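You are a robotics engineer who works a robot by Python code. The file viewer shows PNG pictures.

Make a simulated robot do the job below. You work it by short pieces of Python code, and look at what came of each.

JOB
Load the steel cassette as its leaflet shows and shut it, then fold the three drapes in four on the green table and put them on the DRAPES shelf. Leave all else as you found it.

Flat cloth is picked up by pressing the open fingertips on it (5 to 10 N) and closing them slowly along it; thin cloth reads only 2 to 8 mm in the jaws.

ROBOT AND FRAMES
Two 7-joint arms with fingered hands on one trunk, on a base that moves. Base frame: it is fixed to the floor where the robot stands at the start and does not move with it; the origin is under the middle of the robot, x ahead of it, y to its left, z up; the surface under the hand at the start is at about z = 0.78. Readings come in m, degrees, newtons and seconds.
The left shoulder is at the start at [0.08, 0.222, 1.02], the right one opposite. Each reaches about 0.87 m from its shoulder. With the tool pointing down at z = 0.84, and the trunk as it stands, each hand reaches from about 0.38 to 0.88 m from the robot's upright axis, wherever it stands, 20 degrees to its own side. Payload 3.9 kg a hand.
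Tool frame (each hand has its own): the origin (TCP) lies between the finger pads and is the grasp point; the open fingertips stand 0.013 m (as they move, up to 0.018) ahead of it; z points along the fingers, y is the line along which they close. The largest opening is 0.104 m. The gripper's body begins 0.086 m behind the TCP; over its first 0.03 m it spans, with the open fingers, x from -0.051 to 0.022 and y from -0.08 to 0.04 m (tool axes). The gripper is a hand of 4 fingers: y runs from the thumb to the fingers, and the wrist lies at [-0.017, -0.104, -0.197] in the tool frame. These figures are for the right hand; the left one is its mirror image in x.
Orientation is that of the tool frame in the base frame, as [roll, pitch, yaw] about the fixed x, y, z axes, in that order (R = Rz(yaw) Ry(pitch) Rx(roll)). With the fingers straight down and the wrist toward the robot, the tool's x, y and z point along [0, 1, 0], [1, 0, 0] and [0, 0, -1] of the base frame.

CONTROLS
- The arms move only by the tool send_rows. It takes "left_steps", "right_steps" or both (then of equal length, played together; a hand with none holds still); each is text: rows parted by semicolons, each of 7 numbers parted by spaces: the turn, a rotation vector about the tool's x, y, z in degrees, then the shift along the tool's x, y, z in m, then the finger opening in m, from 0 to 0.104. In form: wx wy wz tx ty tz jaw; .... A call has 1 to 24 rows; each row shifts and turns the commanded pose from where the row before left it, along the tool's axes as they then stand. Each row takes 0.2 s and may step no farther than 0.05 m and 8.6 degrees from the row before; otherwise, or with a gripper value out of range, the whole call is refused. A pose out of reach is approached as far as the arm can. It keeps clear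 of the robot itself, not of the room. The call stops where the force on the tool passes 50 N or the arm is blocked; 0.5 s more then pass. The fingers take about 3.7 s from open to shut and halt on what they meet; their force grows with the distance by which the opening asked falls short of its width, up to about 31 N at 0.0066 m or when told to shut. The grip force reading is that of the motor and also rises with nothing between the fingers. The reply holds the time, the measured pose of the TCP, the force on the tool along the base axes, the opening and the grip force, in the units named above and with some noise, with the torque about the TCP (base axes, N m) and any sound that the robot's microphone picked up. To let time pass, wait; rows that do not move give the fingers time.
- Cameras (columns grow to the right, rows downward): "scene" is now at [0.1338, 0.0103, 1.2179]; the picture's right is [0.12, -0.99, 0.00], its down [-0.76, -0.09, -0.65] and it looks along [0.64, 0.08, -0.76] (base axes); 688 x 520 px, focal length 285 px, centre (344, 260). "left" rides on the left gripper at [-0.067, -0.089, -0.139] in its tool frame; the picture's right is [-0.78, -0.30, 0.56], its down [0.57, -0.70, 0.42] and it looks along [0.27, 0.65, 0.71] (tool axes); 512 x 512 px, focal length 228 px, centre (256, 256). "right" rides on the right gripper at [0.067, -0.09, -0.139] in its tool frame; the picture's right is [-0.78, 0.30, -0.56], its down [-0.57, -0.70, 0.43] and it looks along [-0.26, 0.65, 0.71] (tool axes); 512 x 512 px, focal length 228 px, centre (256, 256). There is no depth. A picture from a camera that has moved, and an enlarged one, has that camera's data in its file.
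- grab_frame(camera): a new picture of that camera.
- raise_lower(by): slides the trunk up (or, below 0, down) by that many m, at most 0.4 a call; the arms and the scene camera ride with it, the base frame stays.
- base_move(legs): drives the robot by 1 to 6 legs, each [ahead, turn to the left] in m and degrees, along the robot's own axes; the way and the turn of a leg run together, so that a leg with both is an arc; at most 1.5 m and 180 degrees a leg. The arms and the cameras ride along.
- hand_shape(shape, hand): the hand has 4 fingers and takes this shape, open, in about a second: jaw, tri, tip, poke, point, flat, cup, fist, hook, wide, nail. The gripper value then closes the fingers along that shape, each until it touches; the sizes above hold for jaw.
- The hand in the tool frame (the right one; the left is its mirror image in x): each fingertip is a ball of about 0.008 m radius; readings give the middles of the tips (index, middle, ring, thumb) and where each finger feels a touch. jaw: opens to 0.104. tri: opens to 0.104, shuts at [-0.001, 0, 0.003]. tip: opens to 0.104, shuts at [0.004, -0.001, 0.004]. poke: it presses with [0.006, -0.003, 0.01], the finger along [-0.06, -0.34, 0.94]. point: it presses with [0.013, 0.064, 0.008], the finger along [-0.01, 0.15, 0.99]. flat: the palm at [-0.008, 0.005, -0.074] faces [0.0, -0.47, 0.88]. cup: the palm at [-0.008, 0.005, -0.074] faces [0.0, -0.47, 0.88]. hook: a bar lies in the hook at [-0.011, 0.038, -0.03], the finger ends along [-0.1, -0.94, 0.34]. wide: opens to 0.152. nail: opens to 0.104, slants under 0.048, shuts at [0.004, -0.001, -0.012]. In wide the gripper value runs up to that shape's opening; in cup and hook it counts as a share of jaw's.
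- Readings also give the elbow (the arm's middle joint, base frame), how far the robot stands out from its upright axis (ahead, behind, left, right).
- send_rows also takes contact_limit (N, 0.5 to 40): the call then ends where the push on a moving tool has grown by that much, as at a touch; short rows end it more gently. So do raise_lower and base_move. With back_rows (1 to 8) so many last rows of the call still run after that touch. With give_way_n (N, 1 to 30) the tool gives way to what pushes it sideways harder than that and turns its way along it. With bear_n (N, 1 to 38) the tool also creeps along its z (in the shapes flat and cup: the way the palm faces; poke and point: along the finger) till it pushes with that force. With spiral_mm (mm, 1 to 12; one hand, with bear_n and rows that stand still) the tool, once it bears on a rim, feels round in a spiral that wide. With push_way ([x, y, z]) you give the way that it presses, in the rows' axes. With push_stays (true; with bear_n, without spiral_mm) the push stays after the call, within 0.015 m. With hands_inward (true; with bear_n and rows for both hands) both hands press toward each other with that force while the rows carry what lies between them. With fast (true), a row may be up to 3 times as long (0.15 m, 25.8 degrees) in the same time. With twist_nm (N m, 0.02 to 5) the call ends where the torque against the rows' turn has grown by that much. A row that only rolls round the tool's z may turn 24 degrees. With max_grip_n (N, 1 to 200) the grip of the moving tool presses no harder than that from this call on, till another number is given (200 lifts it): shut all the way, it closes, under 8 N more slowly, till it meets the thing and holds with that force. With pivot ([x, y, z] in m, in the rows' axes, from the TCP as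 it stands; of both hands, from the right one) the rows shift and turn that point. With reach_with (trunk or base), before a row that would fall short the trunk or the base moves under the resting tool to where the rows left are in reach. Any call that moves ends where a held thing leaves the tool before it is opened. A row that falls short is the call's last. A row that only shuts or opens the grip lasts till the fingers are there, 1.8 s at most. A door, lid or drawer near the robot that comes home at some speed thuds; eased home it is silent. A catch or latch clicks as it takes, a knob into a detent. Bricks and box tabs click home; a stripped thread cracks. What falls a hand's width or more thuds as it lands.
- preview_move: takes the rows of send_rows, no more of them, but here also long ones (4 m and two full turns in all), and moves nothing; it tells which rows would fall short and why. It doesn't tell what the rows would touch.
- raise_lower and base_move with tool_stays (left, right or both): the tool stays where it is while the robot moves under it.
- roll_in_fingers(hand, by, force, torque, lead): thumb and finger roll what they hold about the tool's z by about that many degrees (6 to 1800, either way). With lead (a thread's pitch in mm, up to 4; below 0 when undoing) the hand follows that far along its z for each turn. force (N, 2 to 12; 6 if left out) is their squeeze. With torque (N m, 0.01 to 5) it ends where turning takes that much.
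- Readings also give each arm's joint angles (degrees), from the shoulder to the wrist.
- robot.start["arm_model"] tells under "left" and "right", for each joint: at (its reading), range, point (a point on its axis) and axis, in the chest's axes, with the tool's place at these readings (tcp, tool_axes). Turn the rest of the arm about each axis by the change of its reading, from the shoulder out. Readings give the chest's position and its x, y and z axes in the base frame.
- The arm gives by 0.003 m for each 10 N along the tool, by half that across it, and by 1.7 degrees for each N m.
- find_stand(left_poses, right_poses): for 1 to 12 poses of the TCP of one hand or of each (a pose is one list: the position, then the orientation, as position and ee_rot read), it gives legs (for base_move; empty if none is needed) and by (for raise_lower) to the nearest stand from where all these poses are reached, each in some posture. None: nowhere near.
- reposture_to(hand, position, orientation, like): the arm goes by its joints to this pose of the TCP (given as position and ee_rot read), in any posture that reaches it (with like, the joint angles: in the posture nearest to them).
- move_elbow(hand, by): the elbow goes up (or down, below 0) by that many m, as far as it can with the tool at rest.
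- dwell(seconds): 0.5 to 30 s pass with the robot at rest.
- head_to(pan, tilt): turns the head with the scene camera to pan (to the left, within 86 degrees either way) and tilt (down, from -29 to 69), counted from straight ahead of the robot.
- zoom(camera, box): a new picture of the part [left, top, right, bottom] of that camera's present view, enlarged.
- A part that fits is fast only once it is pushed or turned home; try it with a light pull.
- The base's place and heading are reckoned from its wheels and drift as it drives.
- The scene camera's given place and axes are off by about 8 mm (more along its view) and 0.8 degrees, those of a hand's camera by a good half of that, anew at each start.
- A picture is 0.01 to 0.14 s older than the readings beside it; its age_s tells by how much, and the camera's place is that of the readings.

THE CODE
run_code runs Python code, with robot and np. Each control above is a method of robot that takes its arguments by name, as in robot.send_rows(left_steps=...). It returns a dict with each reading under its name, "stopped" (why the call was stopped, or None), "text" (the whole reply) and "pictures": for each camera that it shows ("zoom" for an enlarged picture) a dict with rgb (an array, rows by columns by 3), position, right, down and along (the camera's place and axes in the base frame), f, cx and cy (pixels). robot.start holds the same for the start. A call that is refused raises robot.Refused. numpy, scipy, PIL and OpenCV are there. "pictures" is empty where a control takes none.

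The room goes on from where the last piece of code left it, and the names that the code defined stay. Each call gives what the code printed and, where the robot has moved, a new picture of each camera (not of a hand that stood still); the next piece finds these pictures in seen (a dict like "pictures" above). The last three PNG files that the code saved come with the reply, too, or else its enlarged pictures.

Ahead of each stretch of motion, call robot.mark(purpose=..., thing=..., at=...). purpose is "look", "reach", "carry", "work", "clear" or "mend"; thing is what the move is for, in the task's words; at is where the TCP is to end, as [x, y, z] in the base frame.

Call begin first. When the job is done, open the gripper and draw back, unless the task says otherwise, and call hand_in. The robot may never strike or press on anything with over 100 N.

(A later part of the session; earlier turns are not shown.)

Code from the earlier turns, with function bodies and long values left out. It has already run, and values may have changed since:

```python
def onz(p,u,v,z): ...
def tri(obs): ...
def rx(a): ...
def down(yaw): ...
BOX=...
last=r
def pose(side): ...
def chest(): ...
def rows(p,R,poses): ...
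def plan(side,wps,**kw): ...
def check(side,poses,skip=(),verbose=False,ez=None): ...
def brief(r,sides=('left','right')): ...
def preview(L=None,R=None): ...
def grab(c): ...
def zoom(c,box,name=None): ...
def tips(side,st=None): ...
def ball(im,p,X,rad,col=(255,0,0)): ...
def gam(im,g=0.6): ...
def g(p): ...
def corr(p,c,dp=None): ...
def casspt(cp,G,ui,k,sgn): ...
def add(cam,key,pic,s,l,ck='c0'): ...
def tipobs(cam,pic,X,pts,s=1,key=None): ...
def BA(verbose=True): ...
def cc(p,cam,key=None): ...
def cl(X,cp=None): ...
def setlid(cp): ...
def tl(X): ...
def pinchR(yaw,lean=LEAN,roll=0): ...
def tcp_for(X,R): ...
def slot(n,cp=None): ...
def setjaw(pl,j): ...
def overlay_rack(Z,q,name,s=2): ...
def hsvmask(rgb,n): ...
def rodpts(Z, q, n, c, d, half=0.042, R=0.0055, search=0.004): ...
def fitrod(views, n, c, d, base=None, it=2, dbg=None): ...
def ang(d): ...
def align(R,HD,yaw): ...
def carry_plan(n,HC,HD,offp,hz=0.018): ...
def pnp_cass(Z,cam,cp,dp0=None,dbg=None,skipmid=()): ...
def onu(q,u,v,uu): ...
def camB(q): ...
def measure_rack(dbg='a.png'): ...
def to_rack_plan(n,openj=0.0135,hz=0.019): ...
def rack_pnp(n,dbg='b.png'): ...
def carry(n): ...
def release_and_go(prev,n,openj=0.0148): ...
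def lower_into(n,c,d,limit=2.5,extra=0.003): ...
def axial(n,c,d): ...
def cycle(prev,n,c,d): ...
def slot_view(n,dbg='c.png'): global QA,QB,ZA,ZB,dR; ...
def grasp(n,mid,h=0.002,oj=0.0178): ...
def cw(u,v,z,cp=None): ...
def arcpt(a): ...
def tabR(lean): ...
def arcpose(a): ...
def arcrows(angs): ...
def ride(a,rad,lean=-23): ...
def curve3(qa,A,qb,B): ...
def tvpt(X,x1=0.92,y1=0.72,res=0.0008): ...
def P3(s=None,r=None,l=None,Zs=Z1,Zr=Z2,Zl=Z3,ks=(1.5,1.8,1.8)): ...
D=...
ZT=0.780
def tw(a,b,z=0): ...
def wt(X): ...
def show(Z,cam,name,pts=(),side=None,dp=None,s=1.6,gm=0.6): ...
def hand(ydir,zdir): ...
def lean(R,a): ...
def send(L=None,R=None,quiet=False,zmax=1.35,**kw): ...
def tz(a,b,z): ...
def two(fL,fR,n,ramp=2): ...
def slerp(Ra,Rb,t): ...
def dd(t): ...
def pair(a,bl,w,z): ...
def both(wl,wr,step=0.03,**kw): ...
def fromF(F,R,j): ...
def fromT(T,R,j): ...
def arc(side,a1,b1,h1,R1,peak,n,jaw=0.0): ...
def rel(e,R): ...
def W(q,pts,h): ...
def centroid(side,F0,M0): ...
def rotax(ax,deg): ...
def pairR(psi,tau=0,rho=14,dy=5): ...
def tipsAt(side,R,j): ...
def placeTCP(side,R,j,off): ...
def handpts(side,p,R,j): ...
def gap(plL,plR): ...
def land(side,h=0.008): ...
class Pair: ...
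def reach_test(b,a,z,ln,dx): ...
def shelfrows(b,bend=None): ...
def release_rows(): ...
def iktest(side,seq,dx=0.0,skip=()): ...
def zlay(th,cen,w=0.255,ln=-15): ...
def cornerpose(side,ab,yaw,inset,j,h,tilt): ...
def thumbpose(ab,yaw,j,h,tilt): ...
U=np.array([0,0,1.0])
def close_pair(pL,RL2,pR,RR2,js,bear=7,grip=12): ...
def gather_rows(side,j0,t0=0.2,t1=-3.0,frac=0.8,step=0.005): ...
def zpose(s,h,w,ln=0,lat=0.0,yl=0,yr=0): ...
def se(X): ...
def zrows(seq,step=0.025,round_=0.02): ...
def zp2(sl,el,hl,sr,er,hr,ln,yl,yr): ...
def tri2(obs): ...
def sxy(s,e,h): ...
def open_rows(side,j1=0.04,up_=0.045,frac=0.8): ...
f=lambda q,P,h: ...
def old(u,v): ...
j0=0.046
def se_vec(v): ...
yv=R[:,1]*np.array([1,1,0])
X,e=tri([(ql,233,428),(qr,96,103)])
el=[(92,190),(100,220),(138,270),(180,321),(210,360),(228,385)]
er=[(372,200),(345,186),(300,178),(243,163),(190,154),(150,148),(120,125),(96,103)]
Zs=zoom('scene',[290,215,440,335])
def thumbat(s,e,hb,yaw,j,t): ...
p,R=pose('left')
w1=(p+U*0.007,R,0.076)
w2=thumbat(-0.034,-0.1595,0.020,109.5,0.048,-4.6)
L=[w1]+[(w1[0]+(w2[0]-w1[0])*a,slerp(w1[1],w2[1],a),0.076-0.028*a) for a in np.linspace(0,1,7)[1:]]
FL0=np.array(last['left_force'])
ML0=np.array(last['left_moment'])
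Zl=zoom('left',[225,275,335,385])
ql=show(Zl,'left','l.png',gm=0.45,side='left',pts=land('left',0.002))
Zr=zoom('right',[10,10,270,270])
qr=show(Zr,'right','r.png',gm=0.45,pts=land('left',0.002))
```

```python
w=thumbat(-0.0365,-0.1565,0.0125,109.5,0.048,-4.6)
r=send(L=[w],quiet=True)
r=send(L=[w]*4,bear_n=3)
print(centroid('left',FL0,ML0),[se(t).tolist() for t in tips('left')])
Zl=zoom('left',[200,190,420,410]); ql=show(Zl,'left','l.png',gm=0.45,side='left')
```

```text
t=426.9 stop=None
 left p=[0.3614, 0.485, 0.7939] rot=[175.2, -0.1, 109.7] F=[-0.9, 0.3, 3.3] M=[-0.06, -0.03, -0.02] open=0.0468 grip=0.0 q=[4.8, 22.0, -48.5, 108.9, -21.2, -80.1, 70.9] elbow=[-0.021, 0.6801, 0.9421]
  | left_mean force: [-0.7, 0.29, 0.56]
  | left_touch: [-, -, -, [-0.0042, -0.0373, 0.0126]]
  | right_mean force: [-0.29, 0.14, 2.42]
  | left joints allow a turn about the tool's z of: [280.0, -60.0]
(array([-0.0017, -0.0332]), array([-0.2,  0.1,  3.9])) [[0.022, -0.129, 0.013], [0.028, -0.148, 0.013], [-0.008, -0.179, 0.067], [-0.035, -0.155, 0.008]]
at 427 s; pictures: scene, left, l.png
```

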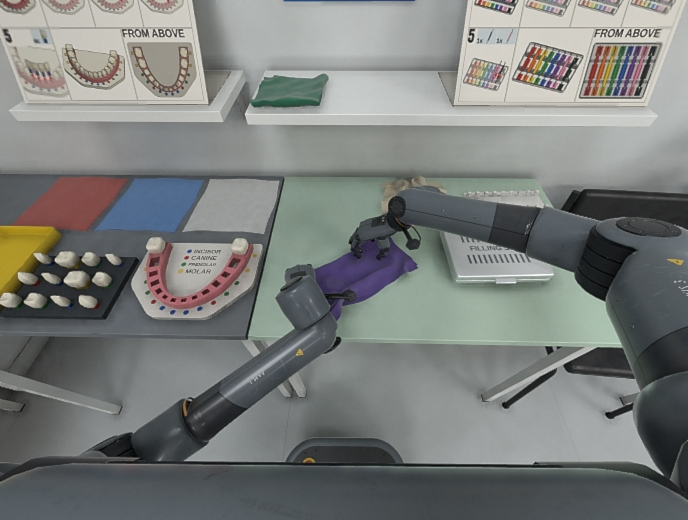

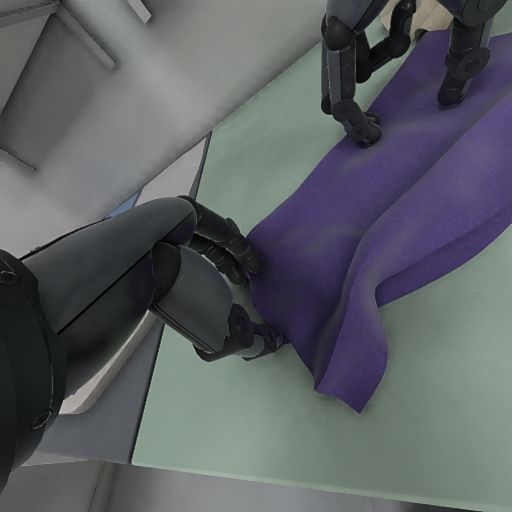

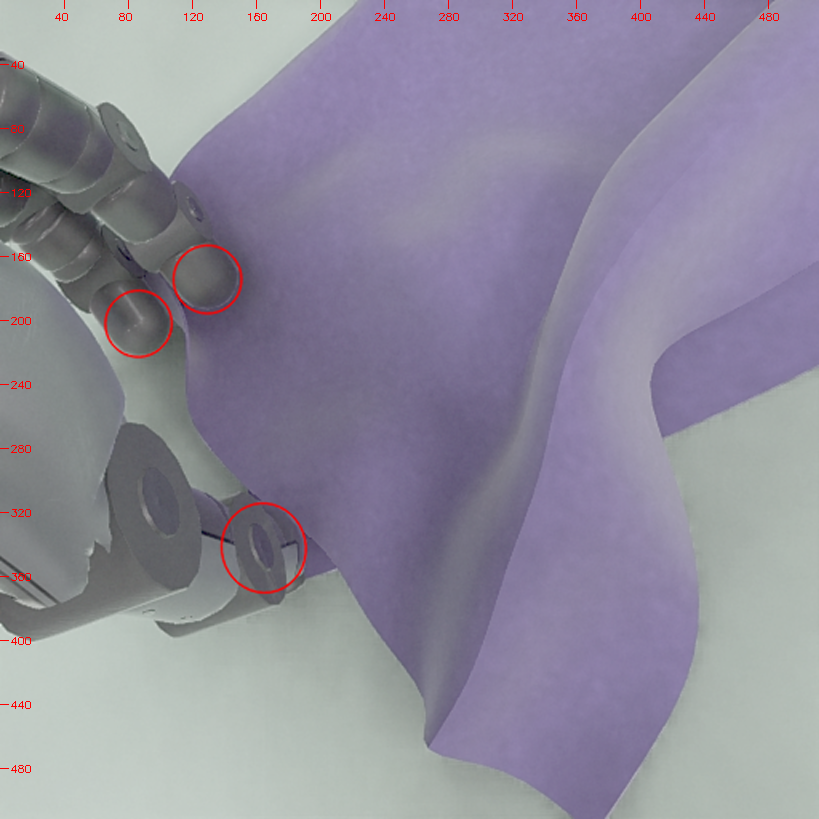

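```python
def dragrows(a0,a1,n):
    out=[]
    for a in np.linspace(a0,a1,n+1)[1:]:
        j=0.048+0.054*a; t=-np.degrees((0.0058)/(j+0.017))
        out.append(thumbat(-0.0355-0.054*a,-0.1555-0.009*min(1,a*1.6),0.008,109.5+4*a,j,t))
    return out
L=dragrows(0,0.5,6)
robot.mark(purpose='mend',thing='purple drape',at=[float(x) for x in dragrows(0,1,1)[-1][0]])
r=send(L=L,bear_n=3.5)
print(centroid('left',FL0,ML0),[se(t).tolist() for t in tips('left')])
Zl=zoom('left',[200,190,420,410]); ql=show(Zl,'left','l.png',gm=0.45,side='left')
Zr=zoom('right',[10,10,270,270]); qr=show(Zr,'right','r.png',gm=0.45)
```

```text
t=428.6 stop=None
 left p=[0.3483, 0.48, 0.7918] rot=[176.6, -0.1, 111.3] F=[-0.2, 0.6, 3.9] M=[-0.09, 0.07, -0.02] open=0.0772 grip=9.7 q=[3.5, 21.0, -49.0, 109.8, -21.9, -82.3, 71.6] elbow=[-0.027, 0.6748, 0.9387]
  | left joints allow a turn about the tool's z of: [280.0, -60.0]
(array([ 0.0012, -0.0519]), array([0.5, 0.4, 4.5])) [[0.022, -0.128, 0.01], [0.028, -0.15, 0.011], [-0.021, -0.182, 0.065], [-0.068, -0.163, 0.006]]
at 429 s; pictures: scene, left, l.png, r.png
```

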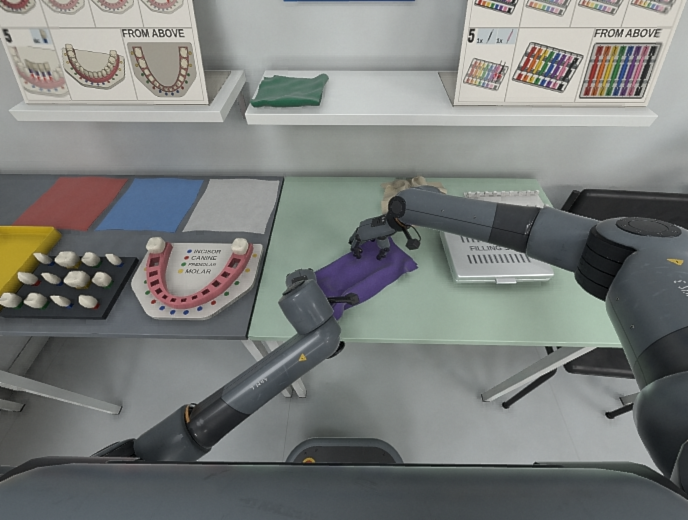

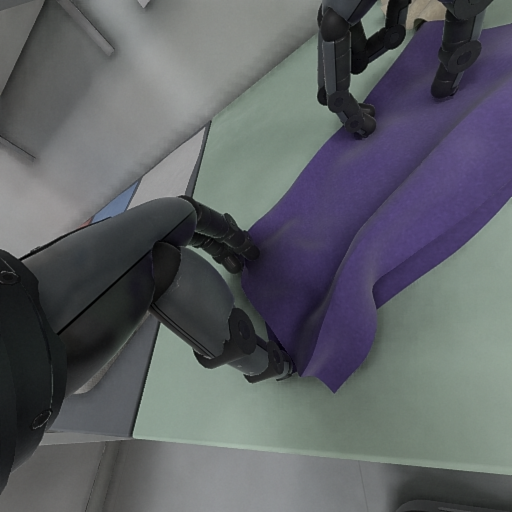

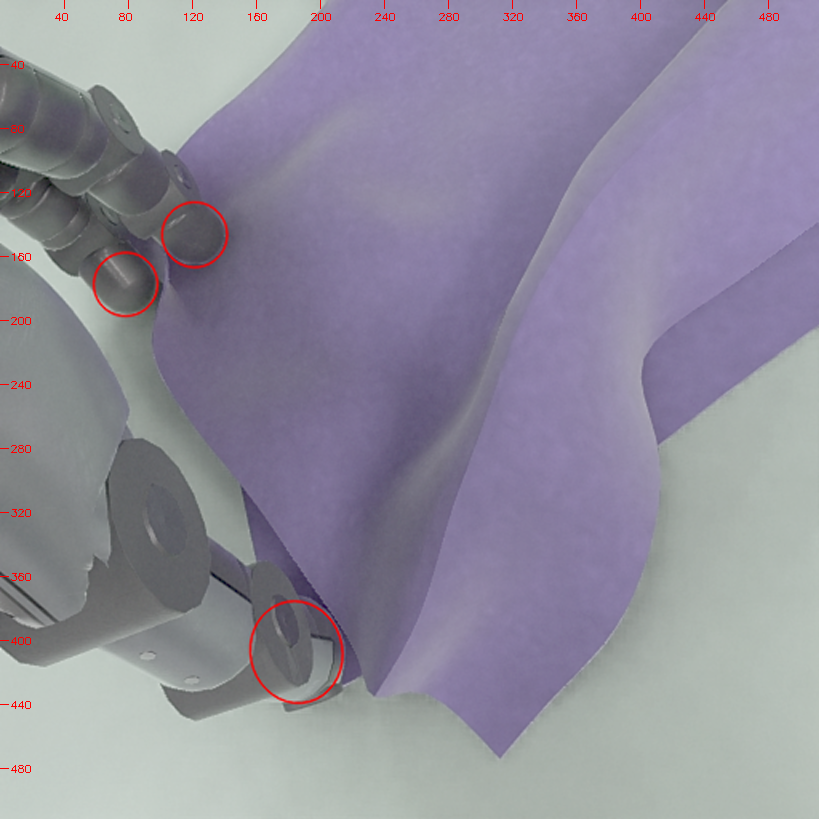

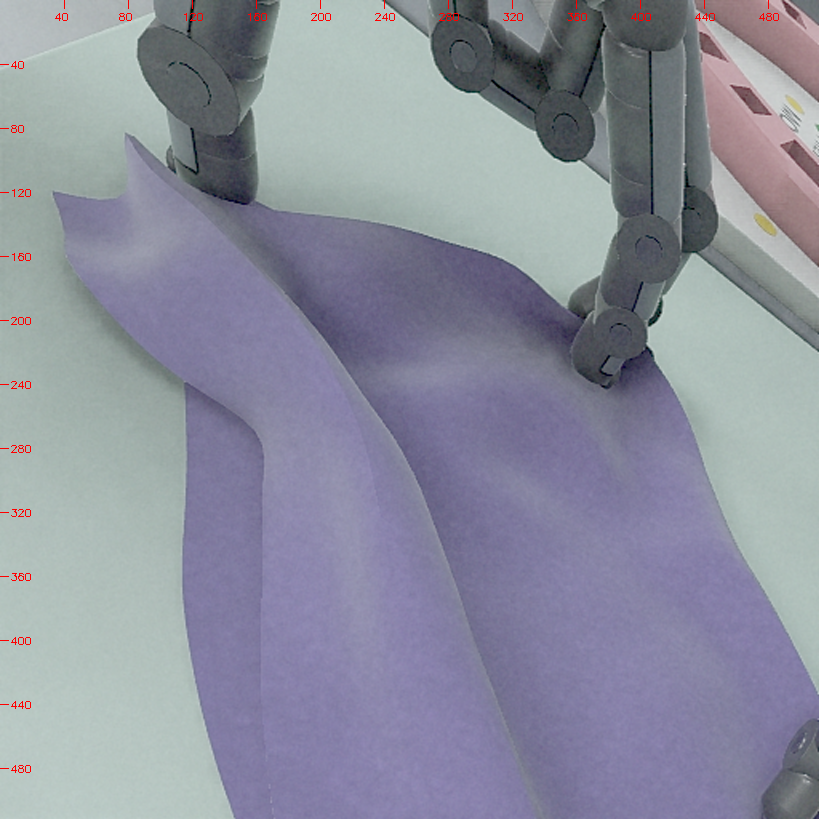

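```python
p,R=pose('left'); yv=R[:,1]*np.array([1,1,0])
L=[]
for a in np.linspace(0,1,5)[1:]:
    j=0.075+0.018*a; L.append((p-yv*0.009*a+(sxy(0,0.003,0)-sxy(0,0,0))*a,R@rx(0.55*a),j))
r=send(L=L,bear_n=3.5,quiet=True)
print(centroid('left',FL0,ML0),[se(t).tolist() for t in tips('left')])
p,R=pose('left')
L=plan('left',[(p+U*0.045,R,0.093)],step=0.015)
robot.mark(purpose='clear',thing='purple drape',at=[float(x) for x in L[-1][0]])
r=send(L=L)
Zl=zoom('left',[200,190,420,410]); ql=show(Zl,'left','l.png',gm=0.45,side='left')
Zr=zoom('right',[10,10,270,270]); qr=show(Zr,'right','r.png',gm=0.45)
```

```text
(array([-0.0027, -0.0297]), array([0.5, 0.1, 1.5])) [[0.022, -0.125, 0.01], [0.028, -0.147, 0.009], [-0.029, -0.182, 0.064], [-0.085, -0.165, 0.006]]
t=431.6 stop=None
 left p=[0.3415, 0.4742, 0.8365] rot=[177.0, 0.0, 111.2] F=[-0.7, 0.2, -0.7] M=[-0.03, -0.15, -0.02] open=0.0902 grip=0.0 q=[4.2, 19.4, -47.9, 116.3, -21.3, -89.4, 67.5] elbow=[-0.0228, 0.6669, 0.9372]
  | left joints allow a turn about the tool's z of: [280.0, -50.0]
at 432 s; pictures: scene, left, l.png, r.png
```

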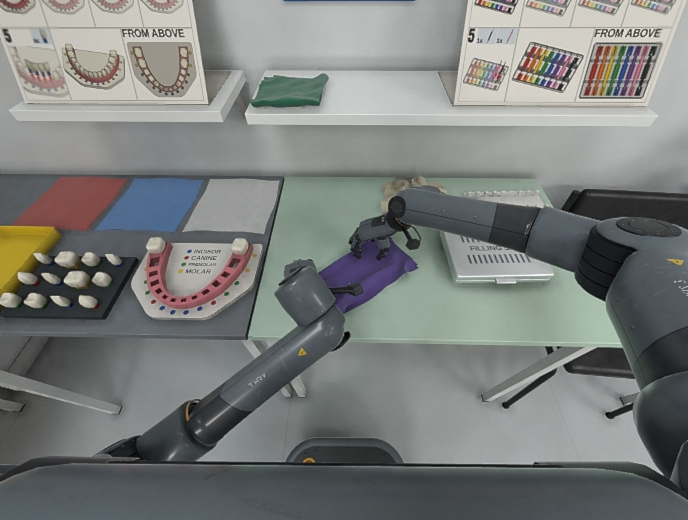

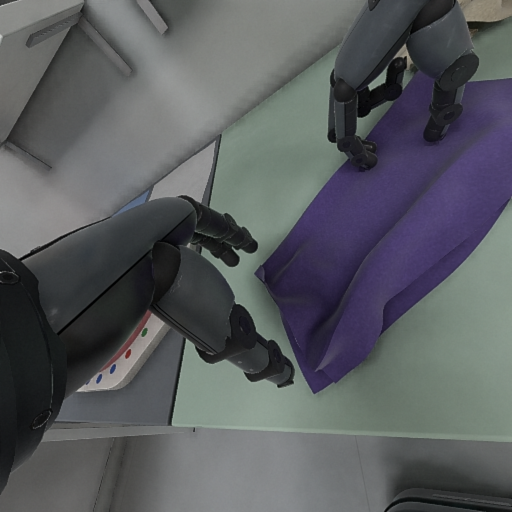

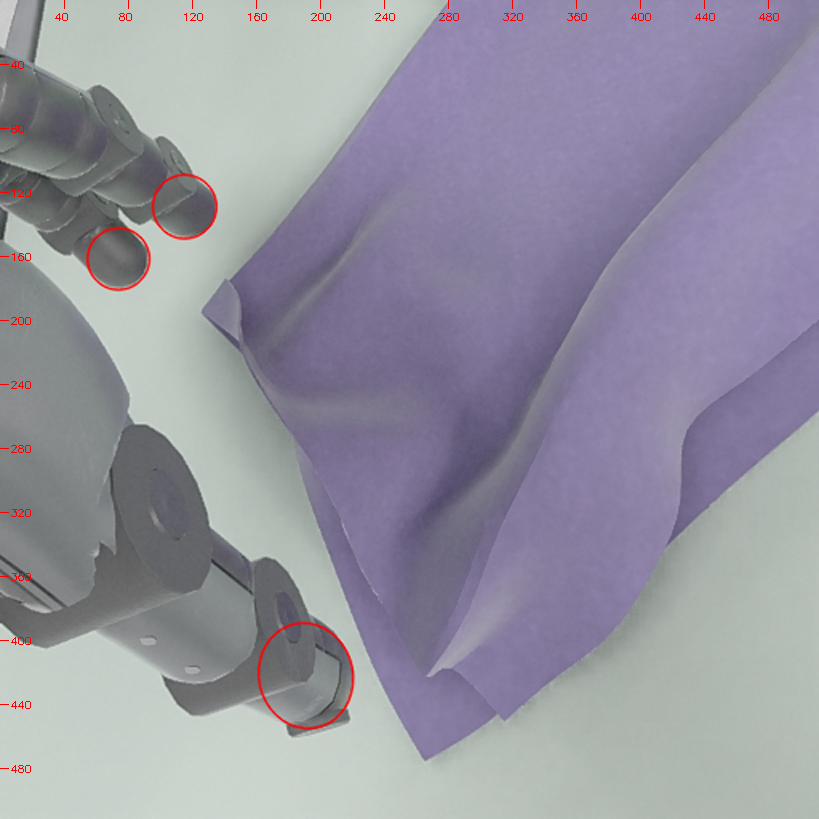

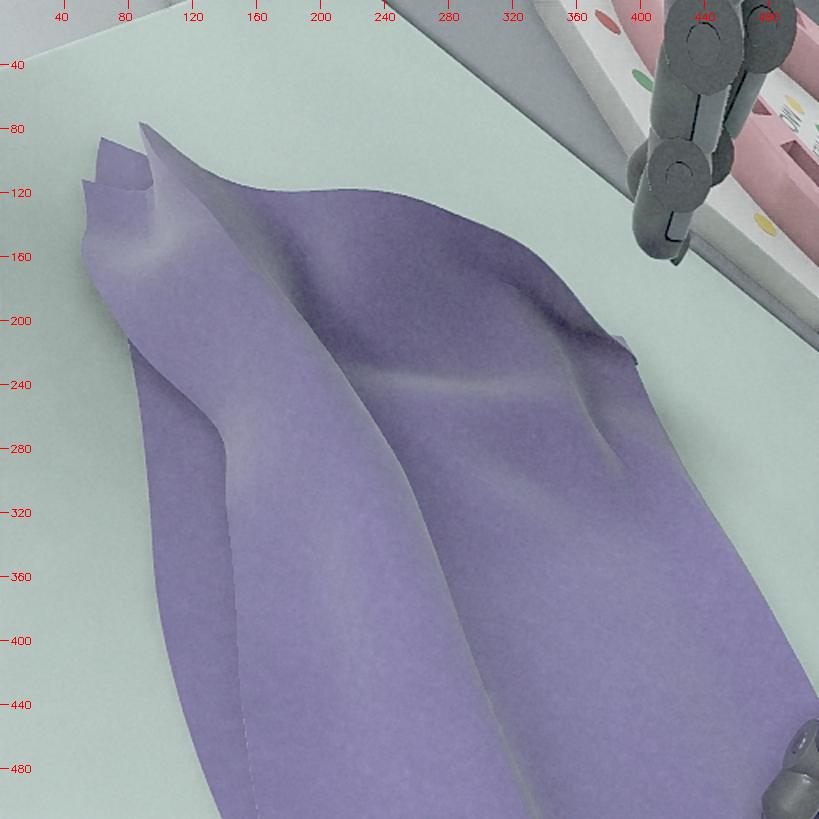

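```python
print('Lw',se(onz(ql,266,475,ZT+0.002)),se(onz(qr,63,86,ZT+0.002)))
X,e=tri([(ql,315,450),(qr,52,112)]); print('U',se(X),e)
print('crease L',se(onz(ql,126,195,ZT+0.003)),se(onz(ql,141,174,ZT+0.008)))
print('crease',f(ql,[(200,108),(240,55),(280,0)],0.006))
print('lower edge',f(ql,[(418,340),(460,302),(510,258)],0.001))
Zs=zoom('scene',[290,215,440,335]); qs=show(Zs,'scene','s.png',dp=D['s8'],gm=0.45)
Zr=grab('right'); qr=show(Zr,'right','r.png',gm=0.5)
```

```text
Lw [-0.089 -0.169  0.002] [-0.092 -0.171  0.002]
U [-0.095 -0.151  0.004] [0.001, 0.001]
crease L [ 0.044 -0.148  0.003] [ 0.041 -0.135  0.008]
crease [[0.046, -0.091], [0.051, -0.058], [0.058, -0.024]]
lower edge [[-0.091, -0.104], [-0.091, -0.086], [-0.092, -0.066]]
at 432 s; pictures: s.png, r.png
```

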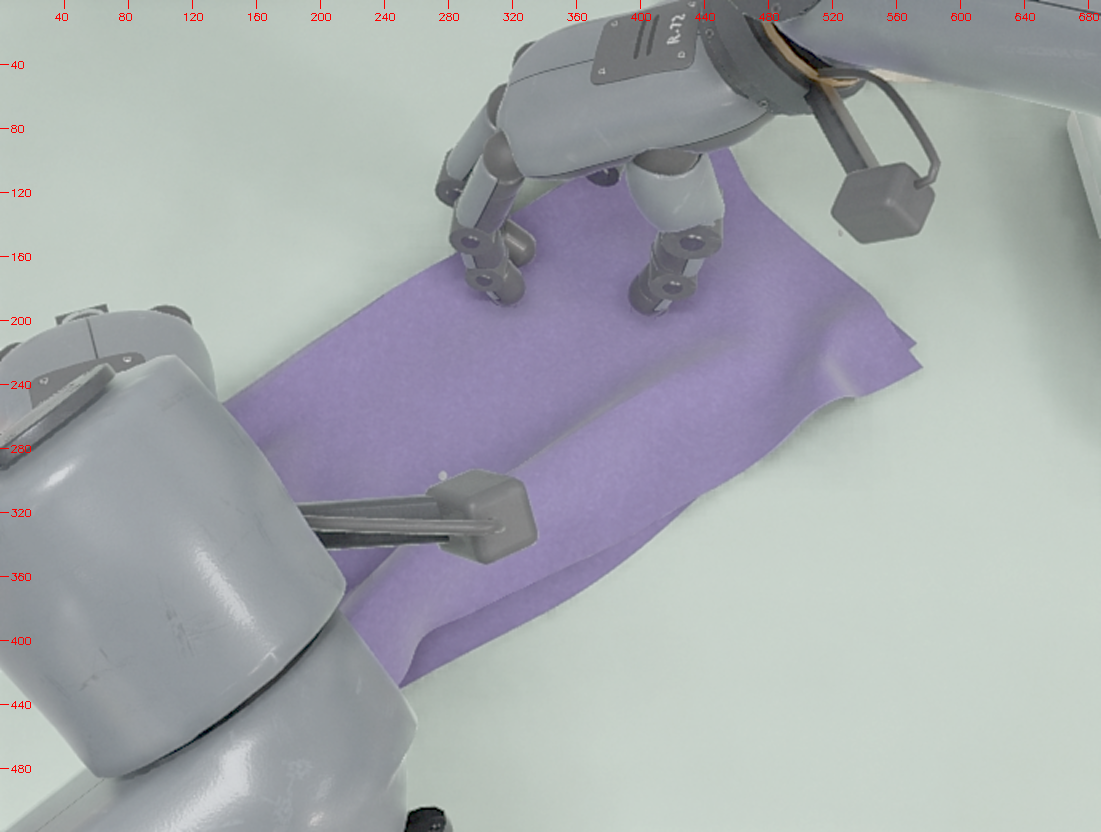

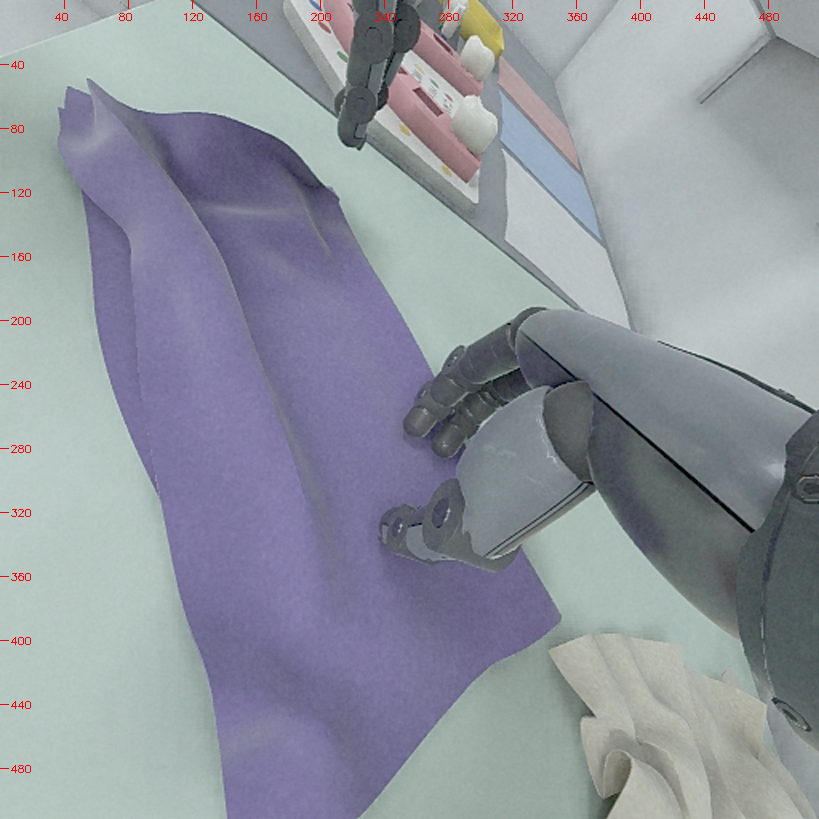

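```python
print('right corners',f(qs,[(573,214),(576,229)],0.002),'crease R',f(qr,[(351,387)],0.005),'edge',f(qs,[(251,429),(320,393),(380,358),(435,310),(490,275)],0.001),'crease',f(qs,[(140,251),(200,210),(280,161)],0.006))
Ln=np.array([-0.092,-0.161]); Rn_=np.mean(f(qs,[(573,214),(576,229)],0.002),0); Lf=np.array([0.044,-0.148]); Rf=np.array(f(qr,[(351,387)],0.005)[0])
mn=(Ln+Rn_)/2; mf=(Lf+Rf)/2; print(mn,mf,np.degrees(np.arctan2(*(mf-mn)[::-1])), np.degrees(np.arctan2(*(Rn_-Ln))),np.degrees(np.arctan2(*(Rf-Lf))))
print(BOX)
```

```text
right corners [[-0.074, 0.158], [-0.084, 0.152]] crease R [[0.089, 0.155]] edge [[-0.091, -0.095], [-0.093, -0.049], [-0.093, -0.006], [-0.084, 0.041], [-0.082, 0.085]] crease [[0.046, -0.09], [0.053, -0.042], [0.06, 0.022]]
[-0.0855 -0.003 ] [0.0665 0.0035] 2.4486565838244183 2.3557764514927033 8.447527247908466
{'table': (array([0.5486, 0.6247, 0.76  ]), array([[ 0.9986, -0.0523,  0.    ],
       [ 0.0523,  0.9986,  0.    ],
       [ 0.    ,  0.    ,  1.    ]]), array([0.3 , 0.9 , 0.02])), 'shelf': (array([0.7716, 0.1908, 1.099 ]), array([[ 0.9986, -0.0523,  0.    ],
       [ 0.0523,  0.9986,  0.    ],
       [ 0.    ,  0.    ,  1.    ]]), array([0.121, 0.445, 0.014])), 'shelf2': (array([0.725 , 0.9844, 1.1   ]), array([[ 0.9986, -0.0523,  0.    ],
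       [ 0.0523,  0.9986,  0.    ],
       [ 0.    ,  0.    ,  1.    ]]), array([0.115, 0.32 , 0.016])), 'wall': (array([0.958 , 0.6462, 1.08  ]), array([[ 0.9986, -0.0523,  0.    ],
       [ 0.0523,  0.9986,  0.    ],
       [ 0.    ,  0.    ,  1.    ]]), array([0.1, 2. , 1. ])), 'cass': (array([ 0.531, -0.007,  0.797]), array([[ 0.9954, -0.0958,  0.    ],
       [ 0.0958,  0.9954,  0.    ],
       [ 0.    ,  0.    ,  1.    ]]), array([0.094, 0.126, 0.017])), 'model': (array([0.39, 0.78, 0.8 ]), array([[ 0.9986, -0.0523,  0.    ],
       [ 0.0523,  0.9986,  0.    ],
       [ 0.    ,  0.    ,  1.    ]]), array([0.13 , 0.14 , 0.045])), 'leaflet': (array([ 0.8036, -0.0369,  1.3   ]), array([[ 0.9986, -0.0523,  0.    ],
       [ 0.0523,  0.9986,  0.    ],
       [ 0.    ,  0.    ,  1.    ]]), array([0.105, 0.21 , 0.19 ])), 'leaflet2': (array([0.7516, 0.9541, 1.3   ]), array([[ 0.9986, -0.0523,  0.    ],
       [ 0.0523,  0.9986,  0.    ],
       [ 0.    ,  0.    ,  1.    ]]), array([0.105, 0.22 , 0.19 ]))}
at 432 s; pictures: none, as the robot has not moved
```

```python
psi=32.5; j0=0.045
RLq,RRq,c,nn=pairR(psi,1.0)
Mx=sxy(-0.0175,0.0005,0)
pL=placeTCP('left',RLq,j0,0.054)-0.004*nn; pR=placeTCP('right',RRq,j0,-0.056)
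pL[2]=ZT+0.045; pR[2]=ZT+0.05
print(se(pL),se(pR))
p0,R0=pose('right'); pl0,Rl0=pose('left')
wr=[(p0+U*0.04,R0,0.04),(sxy(-0.06,0.05,0.085),slerp(R0,RRq,0.45),j0),(pR+U*0.02,slerp(R0,RRq,0.92),j0),(pR,RRq,j0)]
wl=[(sxy(0.02,-0.14,0.07),slerp(Rl0,RLq,0.45),0.07),(sxy(0.05,-0.06,0.07),slerp(Rl0,RLq,0.85),j0),(pL+U*0.012,RLq,j0),(pL,RLq,j0)]
plL,plR=both(wl,wr,step=0.03)
print(len(plL),gap(plL,plR)); check('left',plL); check('right',plR); preview(L=plL,R=plR)
```

```text
[ 0.032 -0.001  0.045] [-0.069 -0.003  0.05 ]
21 [0.106 0.103 0.102 0.102 0.103 0.106 0.111 0.116 0.121 0.12  0.113 0.104
 0.096 0.087 0.079 0.07  0.058 0.045 0.034 0.028 0.024]
end q [ 42.  21. -39.  74.  72. -65. -27.] {'table': (0.055, 'hand', 20), 'shelf': (0.117, 'wrist', 19), 'shelf2': (0.163, 'wrist', 17), 'wall': (0.325, 'hand', 19), 'cass': (0.236, 'hand', 20), 'model': (0.109, 'hand', 7), 'leaflet': (0.317, 'hand', 19), 'leaflet2': (0.237, 'wrist', 17)}
end q [  25.   23.  -61.  104.   -7. -105.  123.] {'table': (0.043, 'hand', 0), 'shelf': (0.118, 'wrist', 1), 'shelf2': (0.342, 'hand', 1), 'wall': (0.322, 'hand', 0), 'cass': (0.162, 'hand', 10), 'model': (0.227, 'cam', 20), 'leaflet': (0.172, 'wrist', 1), 'leaflet2': (0.419, 'cam', 20)}
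every row is in reach
left fingertips at the last pose, as now bent (base frame): [[0.492, 0.336, 0.825], [0.512, 0.347, 0.819], [0.511, 0.417, 0.869], [0.452, 0.438, 0.82]]
right fingertips at the last pose, as now bent (base frame): [[0.419, 0.316, 0.829], [0.404, 0.304, 0.824], [0.356, 0.313, 0.874], [0.378, 0.355, 0.825]]
at 432 s; pictures: scene
```

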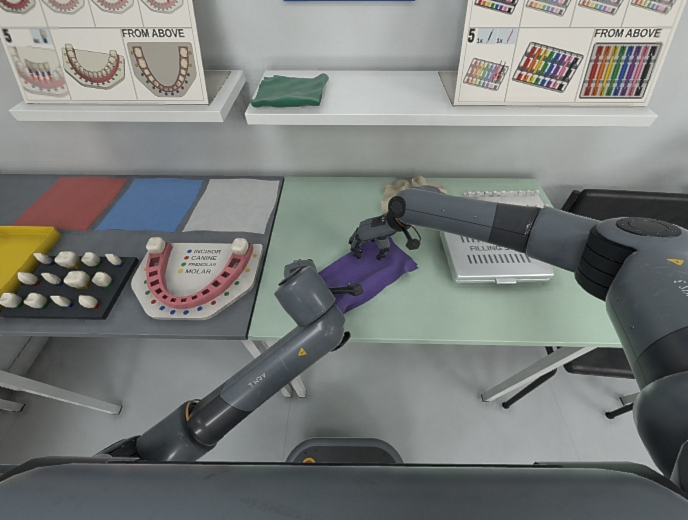

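```python
robot.mark(purpose='reach',thing='purple drape',at=[float(x) for x in pR-U*0.03])
r=send(L=plL,R=plR)
Zl=grab('left'); ql=show(Zl,'left','l.png',gm=0.5,side='left',pts=land('left',0.003)+land('right',0.003))
Zr=grab('right'); qr=show(Zr,'right','r.png',gm=0.5,side='right',pts=land('left',0.003)+land('right',0.003))
Zs=zoom('scene',[280,205,450,345]); qs=show(Zs,'scene','s.png',dp=D['s8'],gm=0.45)
print([se(t).tolist() for t in tips('left')],[se(t).tolist() for t in tips('right')])
```

```text
t=436.2 stop=None
 left p=[0.4786, 0.3899, 0.8233] rot=[177.7, 14.0, 27.6] F=[-0.8, 0.4, -0.5] M=[-0.11, -0.09, 0.08] open=0.0454 grip=0.0 q=[43.1, 22.2, -40.6, 73.7, 73.6, -63.8, -26.4] elbow=[0.1641, 0.6661, 1.0348]
 right p=[0.3942, 0.3319, 0.8289] rot=[177.7, -13.8, 37.6] F=[0.2, 0.2, -0.3] M=[-0.03, 0.03, -0.04] open=0.0443 grip=0.1 q=[30.2, 26.3, -65.9, 105.3, -1.3, -105.9, 128.4] elbow=[0.136, 0.065, 0.99]
  | left joints allow a turn about the tool's z of: [30.0, -20.0]
  | right joints allow a turn about the tool's z of: [20.0, -340.0]
[[0.019, 0.028, 0.043], [0.039, 0.031, 0.038], [0.077, -0.004, 0.088], [0.038, -0.032, 0.039]] [[-0.057, 0.027, 0.048], [-0.078, 0.026, 0.044], [-0.111, -0.011, 0.094], [-0.068, -0.034, 0.044]]
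at 436 s; pictures: scene, right, left, l.png, r.png, s.png
```

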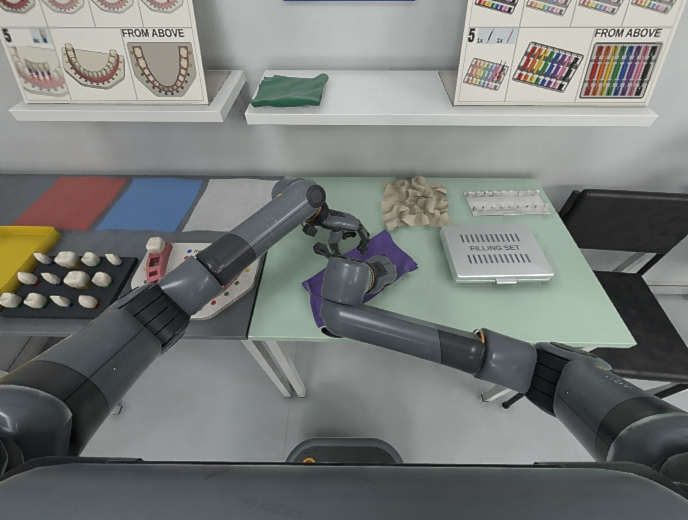

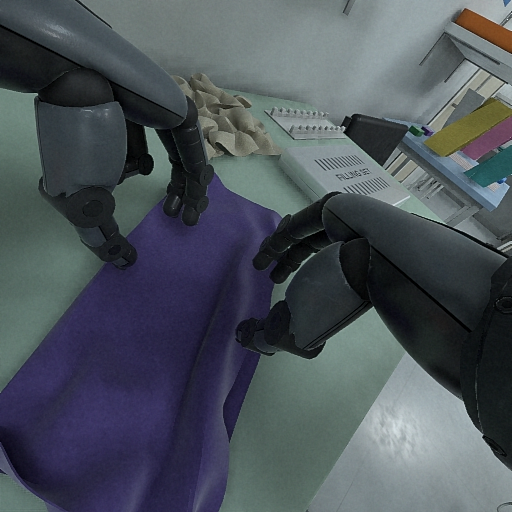

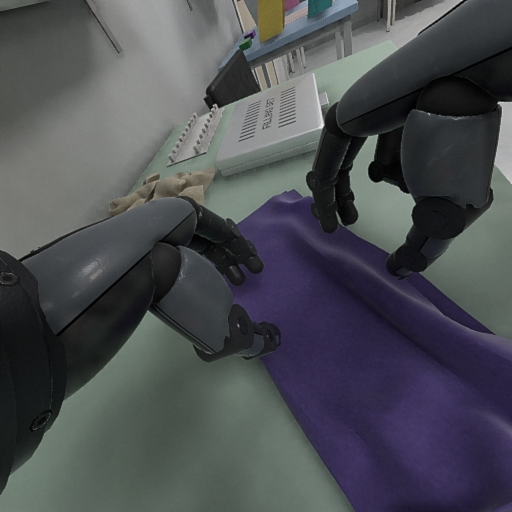

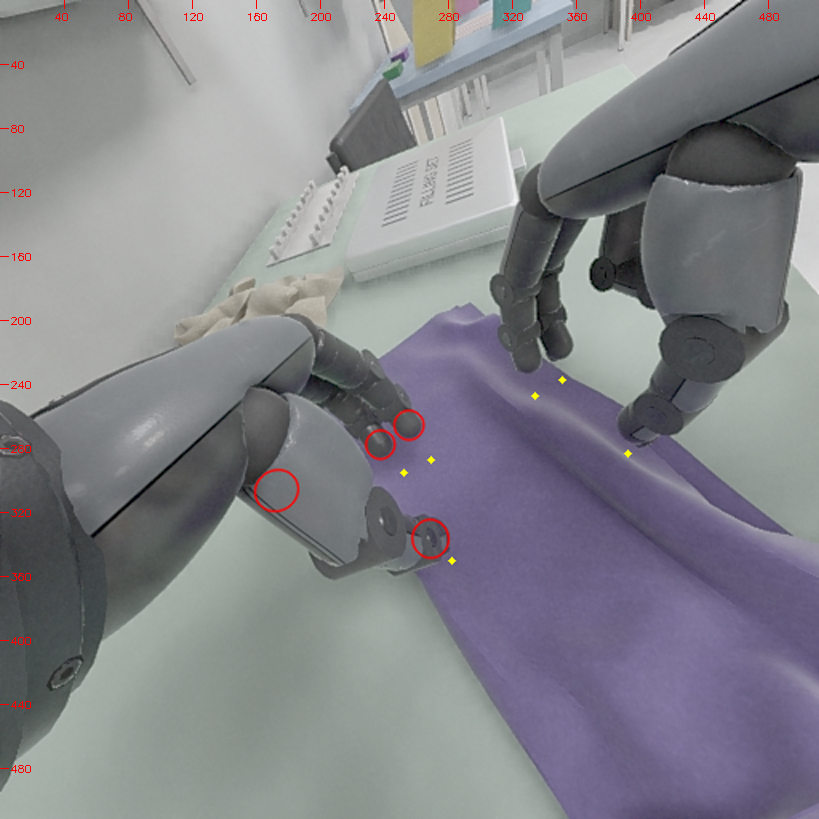

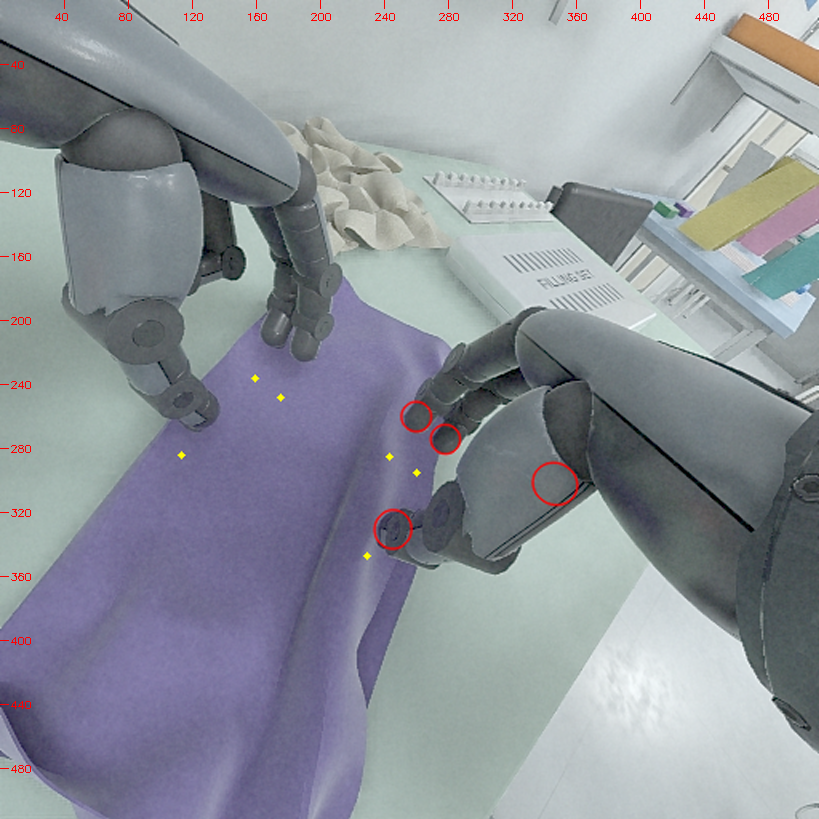

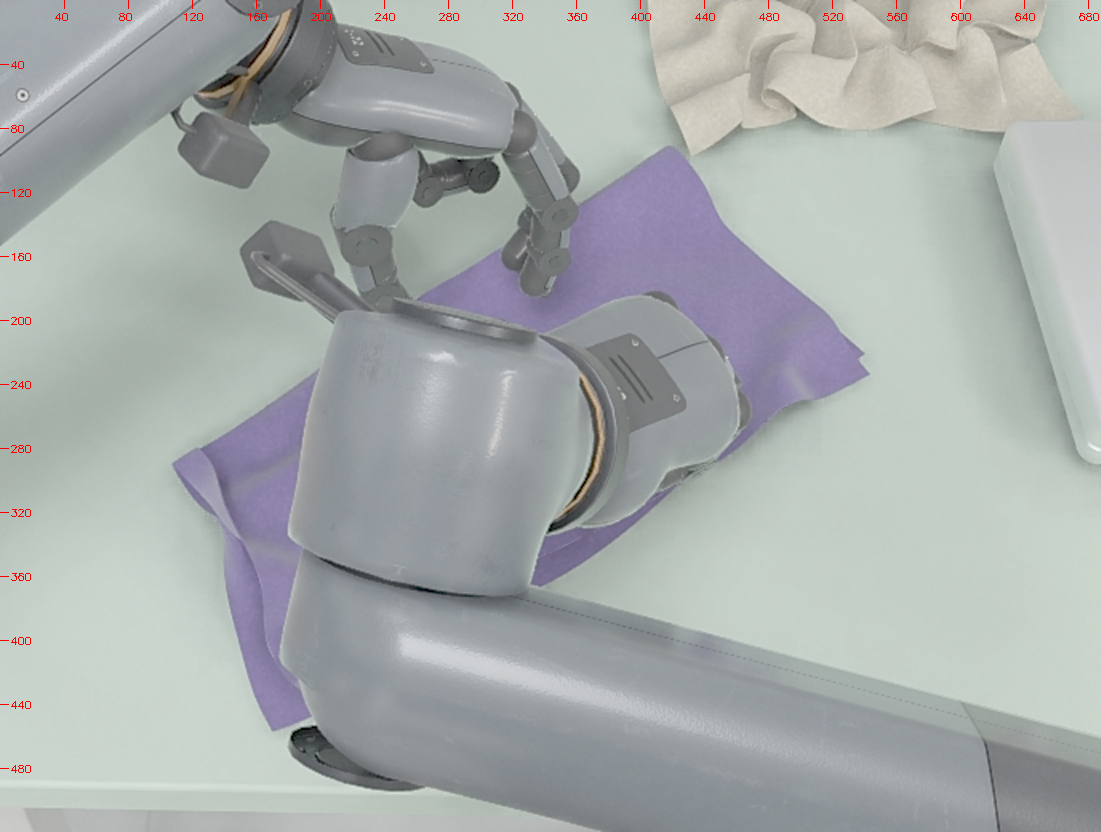

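```python
FL0=np.array(last['left_force']); ML0=np.array(last['left_moment']); FR0=np.array(last['right_force']); MR0=np.array(last['right_moment'])
pL1=pL.copy(); pL1[2]=ZT+0.022; pR1=pR.copy(); pR1[2]=ZT+0.026
plL,plR=both([(pL1,RLq,j0)],[(pR1,RRq,j0)],step=0.01)
robot.mark(purpose='work',thing='purple drape',at=[float(x) for x in pR1])
r=send(L=plL,R=plR,quiet=True)
r=send(L=[(pL1,RLq,j0)]*6,R=[(pR1,RRq,j0)]*6,bear_n=6.5)
print(centroid('left',FL0,ML0),centroid('right',FR0,MR0))
print([se(t).tolist() for t in tips('left')],[se(t).tolist() for t in tips('right')])
Zl=grab('left'); ql=show(Zl,'left','l.png',gm=0.5,side='left')
Zr=grab('right'); qr=show(Zr,'right','r.png',gm=0.5,side='right')
```

```text
t=438.9 stop=None
 left p=[0.4749, 0.3862, 0.7942] rot=[177.6, 13.4, 26.6] F=[0.6, 1.5, 6.0] M=[0.01, -0.04, 0.05] open=0.0455 grip=0.0 q=[42.5, 20.0, -41.8, 69.4, 73.5, -61.5, -30.6] elbow=[0.1621, 0.655, 1.029]
 right p=[0.3969, 0.3317, 0.7989] rot=[177.5, -13.9, 38.2] F=[-1.1, -1.1, 7.5] M=[-0.14, 0.07, -0.05] open=0.0454 grip=0.2 q=[29.2, 25.6, -67.5, 100.5, -2.8, -101.3, 129.4] elbow=[0.1312, 0.0678, 0.9861]
  | left_mean force: [0.02, 1.0, 3.31]
  | right_mean force: [-0.18, -0.37, 3.54]
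  | left joints allow a turn about the tool's z of: [30.0, -20.0]
  | right joints allow a turn about the tool's z of: [40.0, -360.0]
(array([ 0.0014, -0.0199]), array([1.4, 1.1, 6.5])) (array([-0.0124,  0.008 ]), array([-1.3, -1.3,  7.8]))
[[0.014, 0.028, 0.014], [0.034, 0.031, 0.009], [0.071, -0.002, 0.06], [0.033, -0.031, 0.01]] [[-0.055, 0.028, 0.018], [-0.076, 0.029, 0.014], [-0.109, -0.009, 0.064], [-0.067, -0.032, 0.014]]
at 439 s; pictures: scene, right, left, l.png, r.png
```

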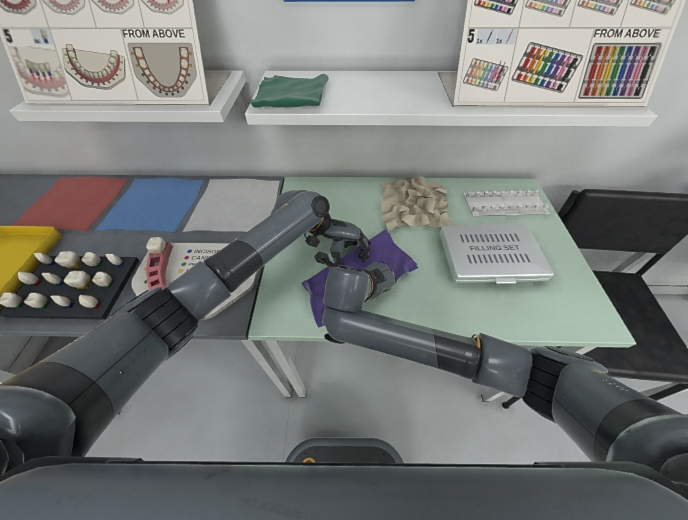

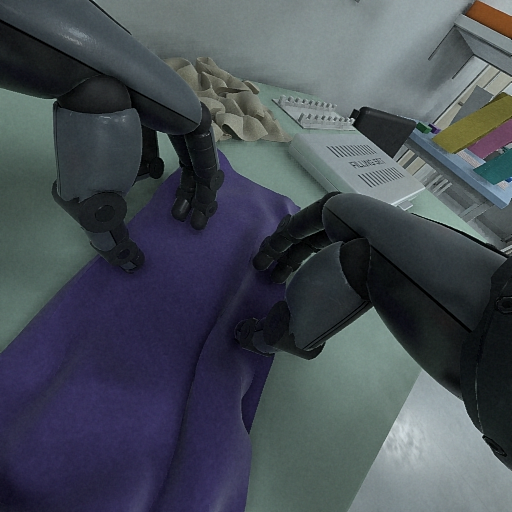

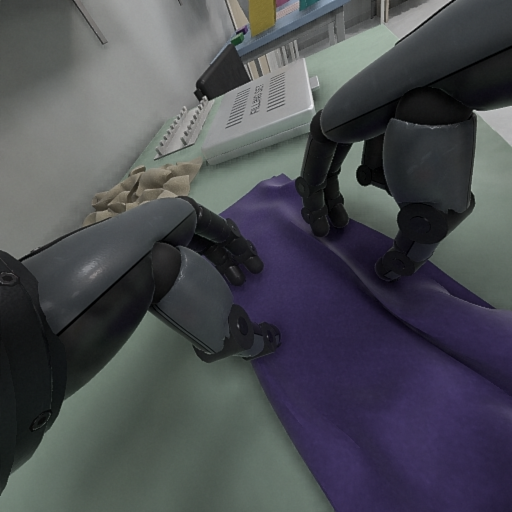

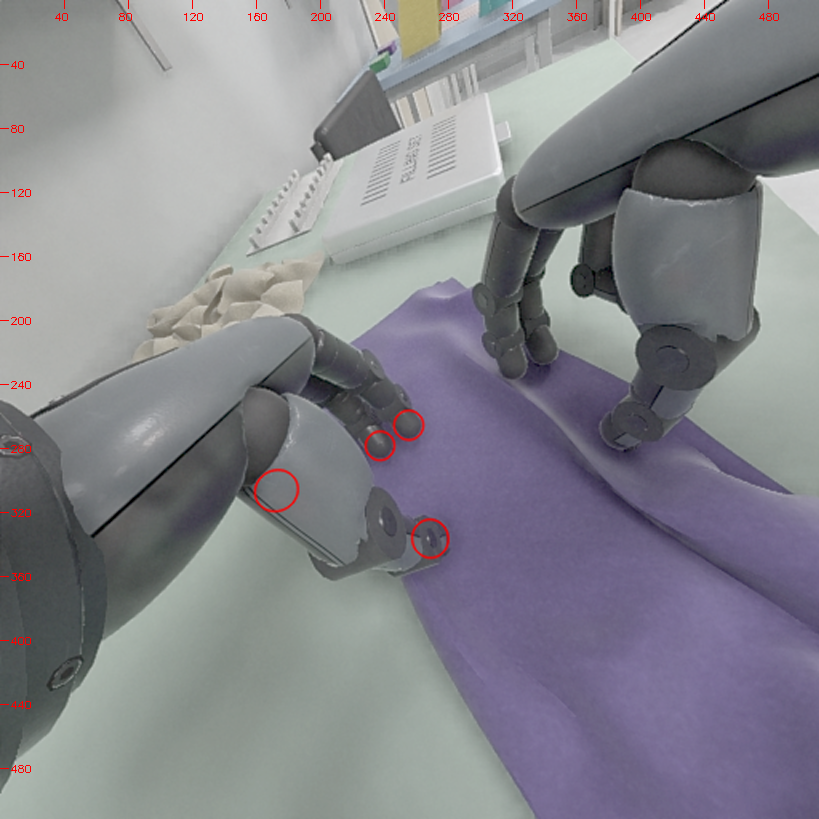

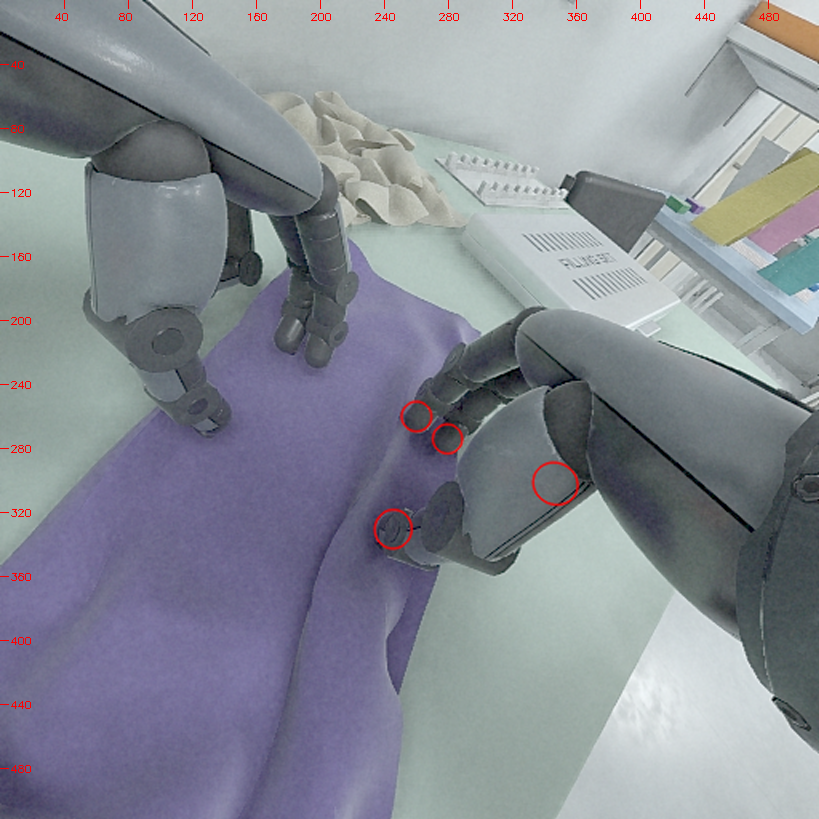

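```python
pl,Rl=pose('left'); pr,Rr=pose('right')
Rl2=rotax(c,-1.0)@Rl; Rr2=rotax(c,0.3)@Rr
print((Rl2[:,1][2]-Rl[:,1][2]),(Rr2[:,1][2]-Rr[:,1][2]))
js=[0.045,0.040,0.035,0.030,0.026]
r=send(L=[(pl,Rl2,j) for j in js],R=[(pr,Rr2,j) for j in js],bear_n=6.5,max_grip_n=12)
print(centroid('left',FL0,ML0),centroid('right',FR0,MR0))
Zl=zoom('left',[180,140,480,440]); ql=show(Zl,'left','l.png',gm=0.5)
Zr=zoom('right',[60,140,360,440]); qr=show(Zr,'right','r.png',gm=0.5)
```

```text
0.017355935804428048 -0.005211145786872713
t=441.8 stop=None
 left p=[0.4758, 0.3845, 0.7925] rot=[176.2, 13.2, 26.5] F=[0.5, -0.7, 5.2] M=[-0.21, -0.21, 0.08] open=0.02 grip=3.3 q=[41.6, 20.1, -41.3, 69.9, 73.6, -60.3, -31.4] elbow=[0.1579, 0.657, 1.0261]
 right p=[0.3981, 0.3323, 0.7974] rot=[177.6, -14.3, 38.2] F=[1.1, -0.6, 5.2] M=[-0.15, 0.01, -0.03] open=0.0214 grip=3.2 q=[29.0, 25.5, -67.5, 100.3, -3.1, -100.8, 129.7] elbow=[0.13, 0.0682, 0.9849]
  | left_mean force: [0.04, -0.24, 5.72]
  | left_touch: [-, [0.0162, 0.0149, 0.0116], -, -]
  | right_mean force: [0.47, -0.57, 5.84]
  | left joints allow a turn about the tool's z of: [30.0, -20.0]
  | right joints allow a turn about the tool's z of: [40.0, -360.0]
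(array([0.0107, 0.0252]), array([ 1.3, -1.1,  5.7])) (array([-0.0103,  0.0195]), array([ 0.9, -0.8,  5.5]))
at 442 s; pictures: scene, right, left, l.png, r.png
```

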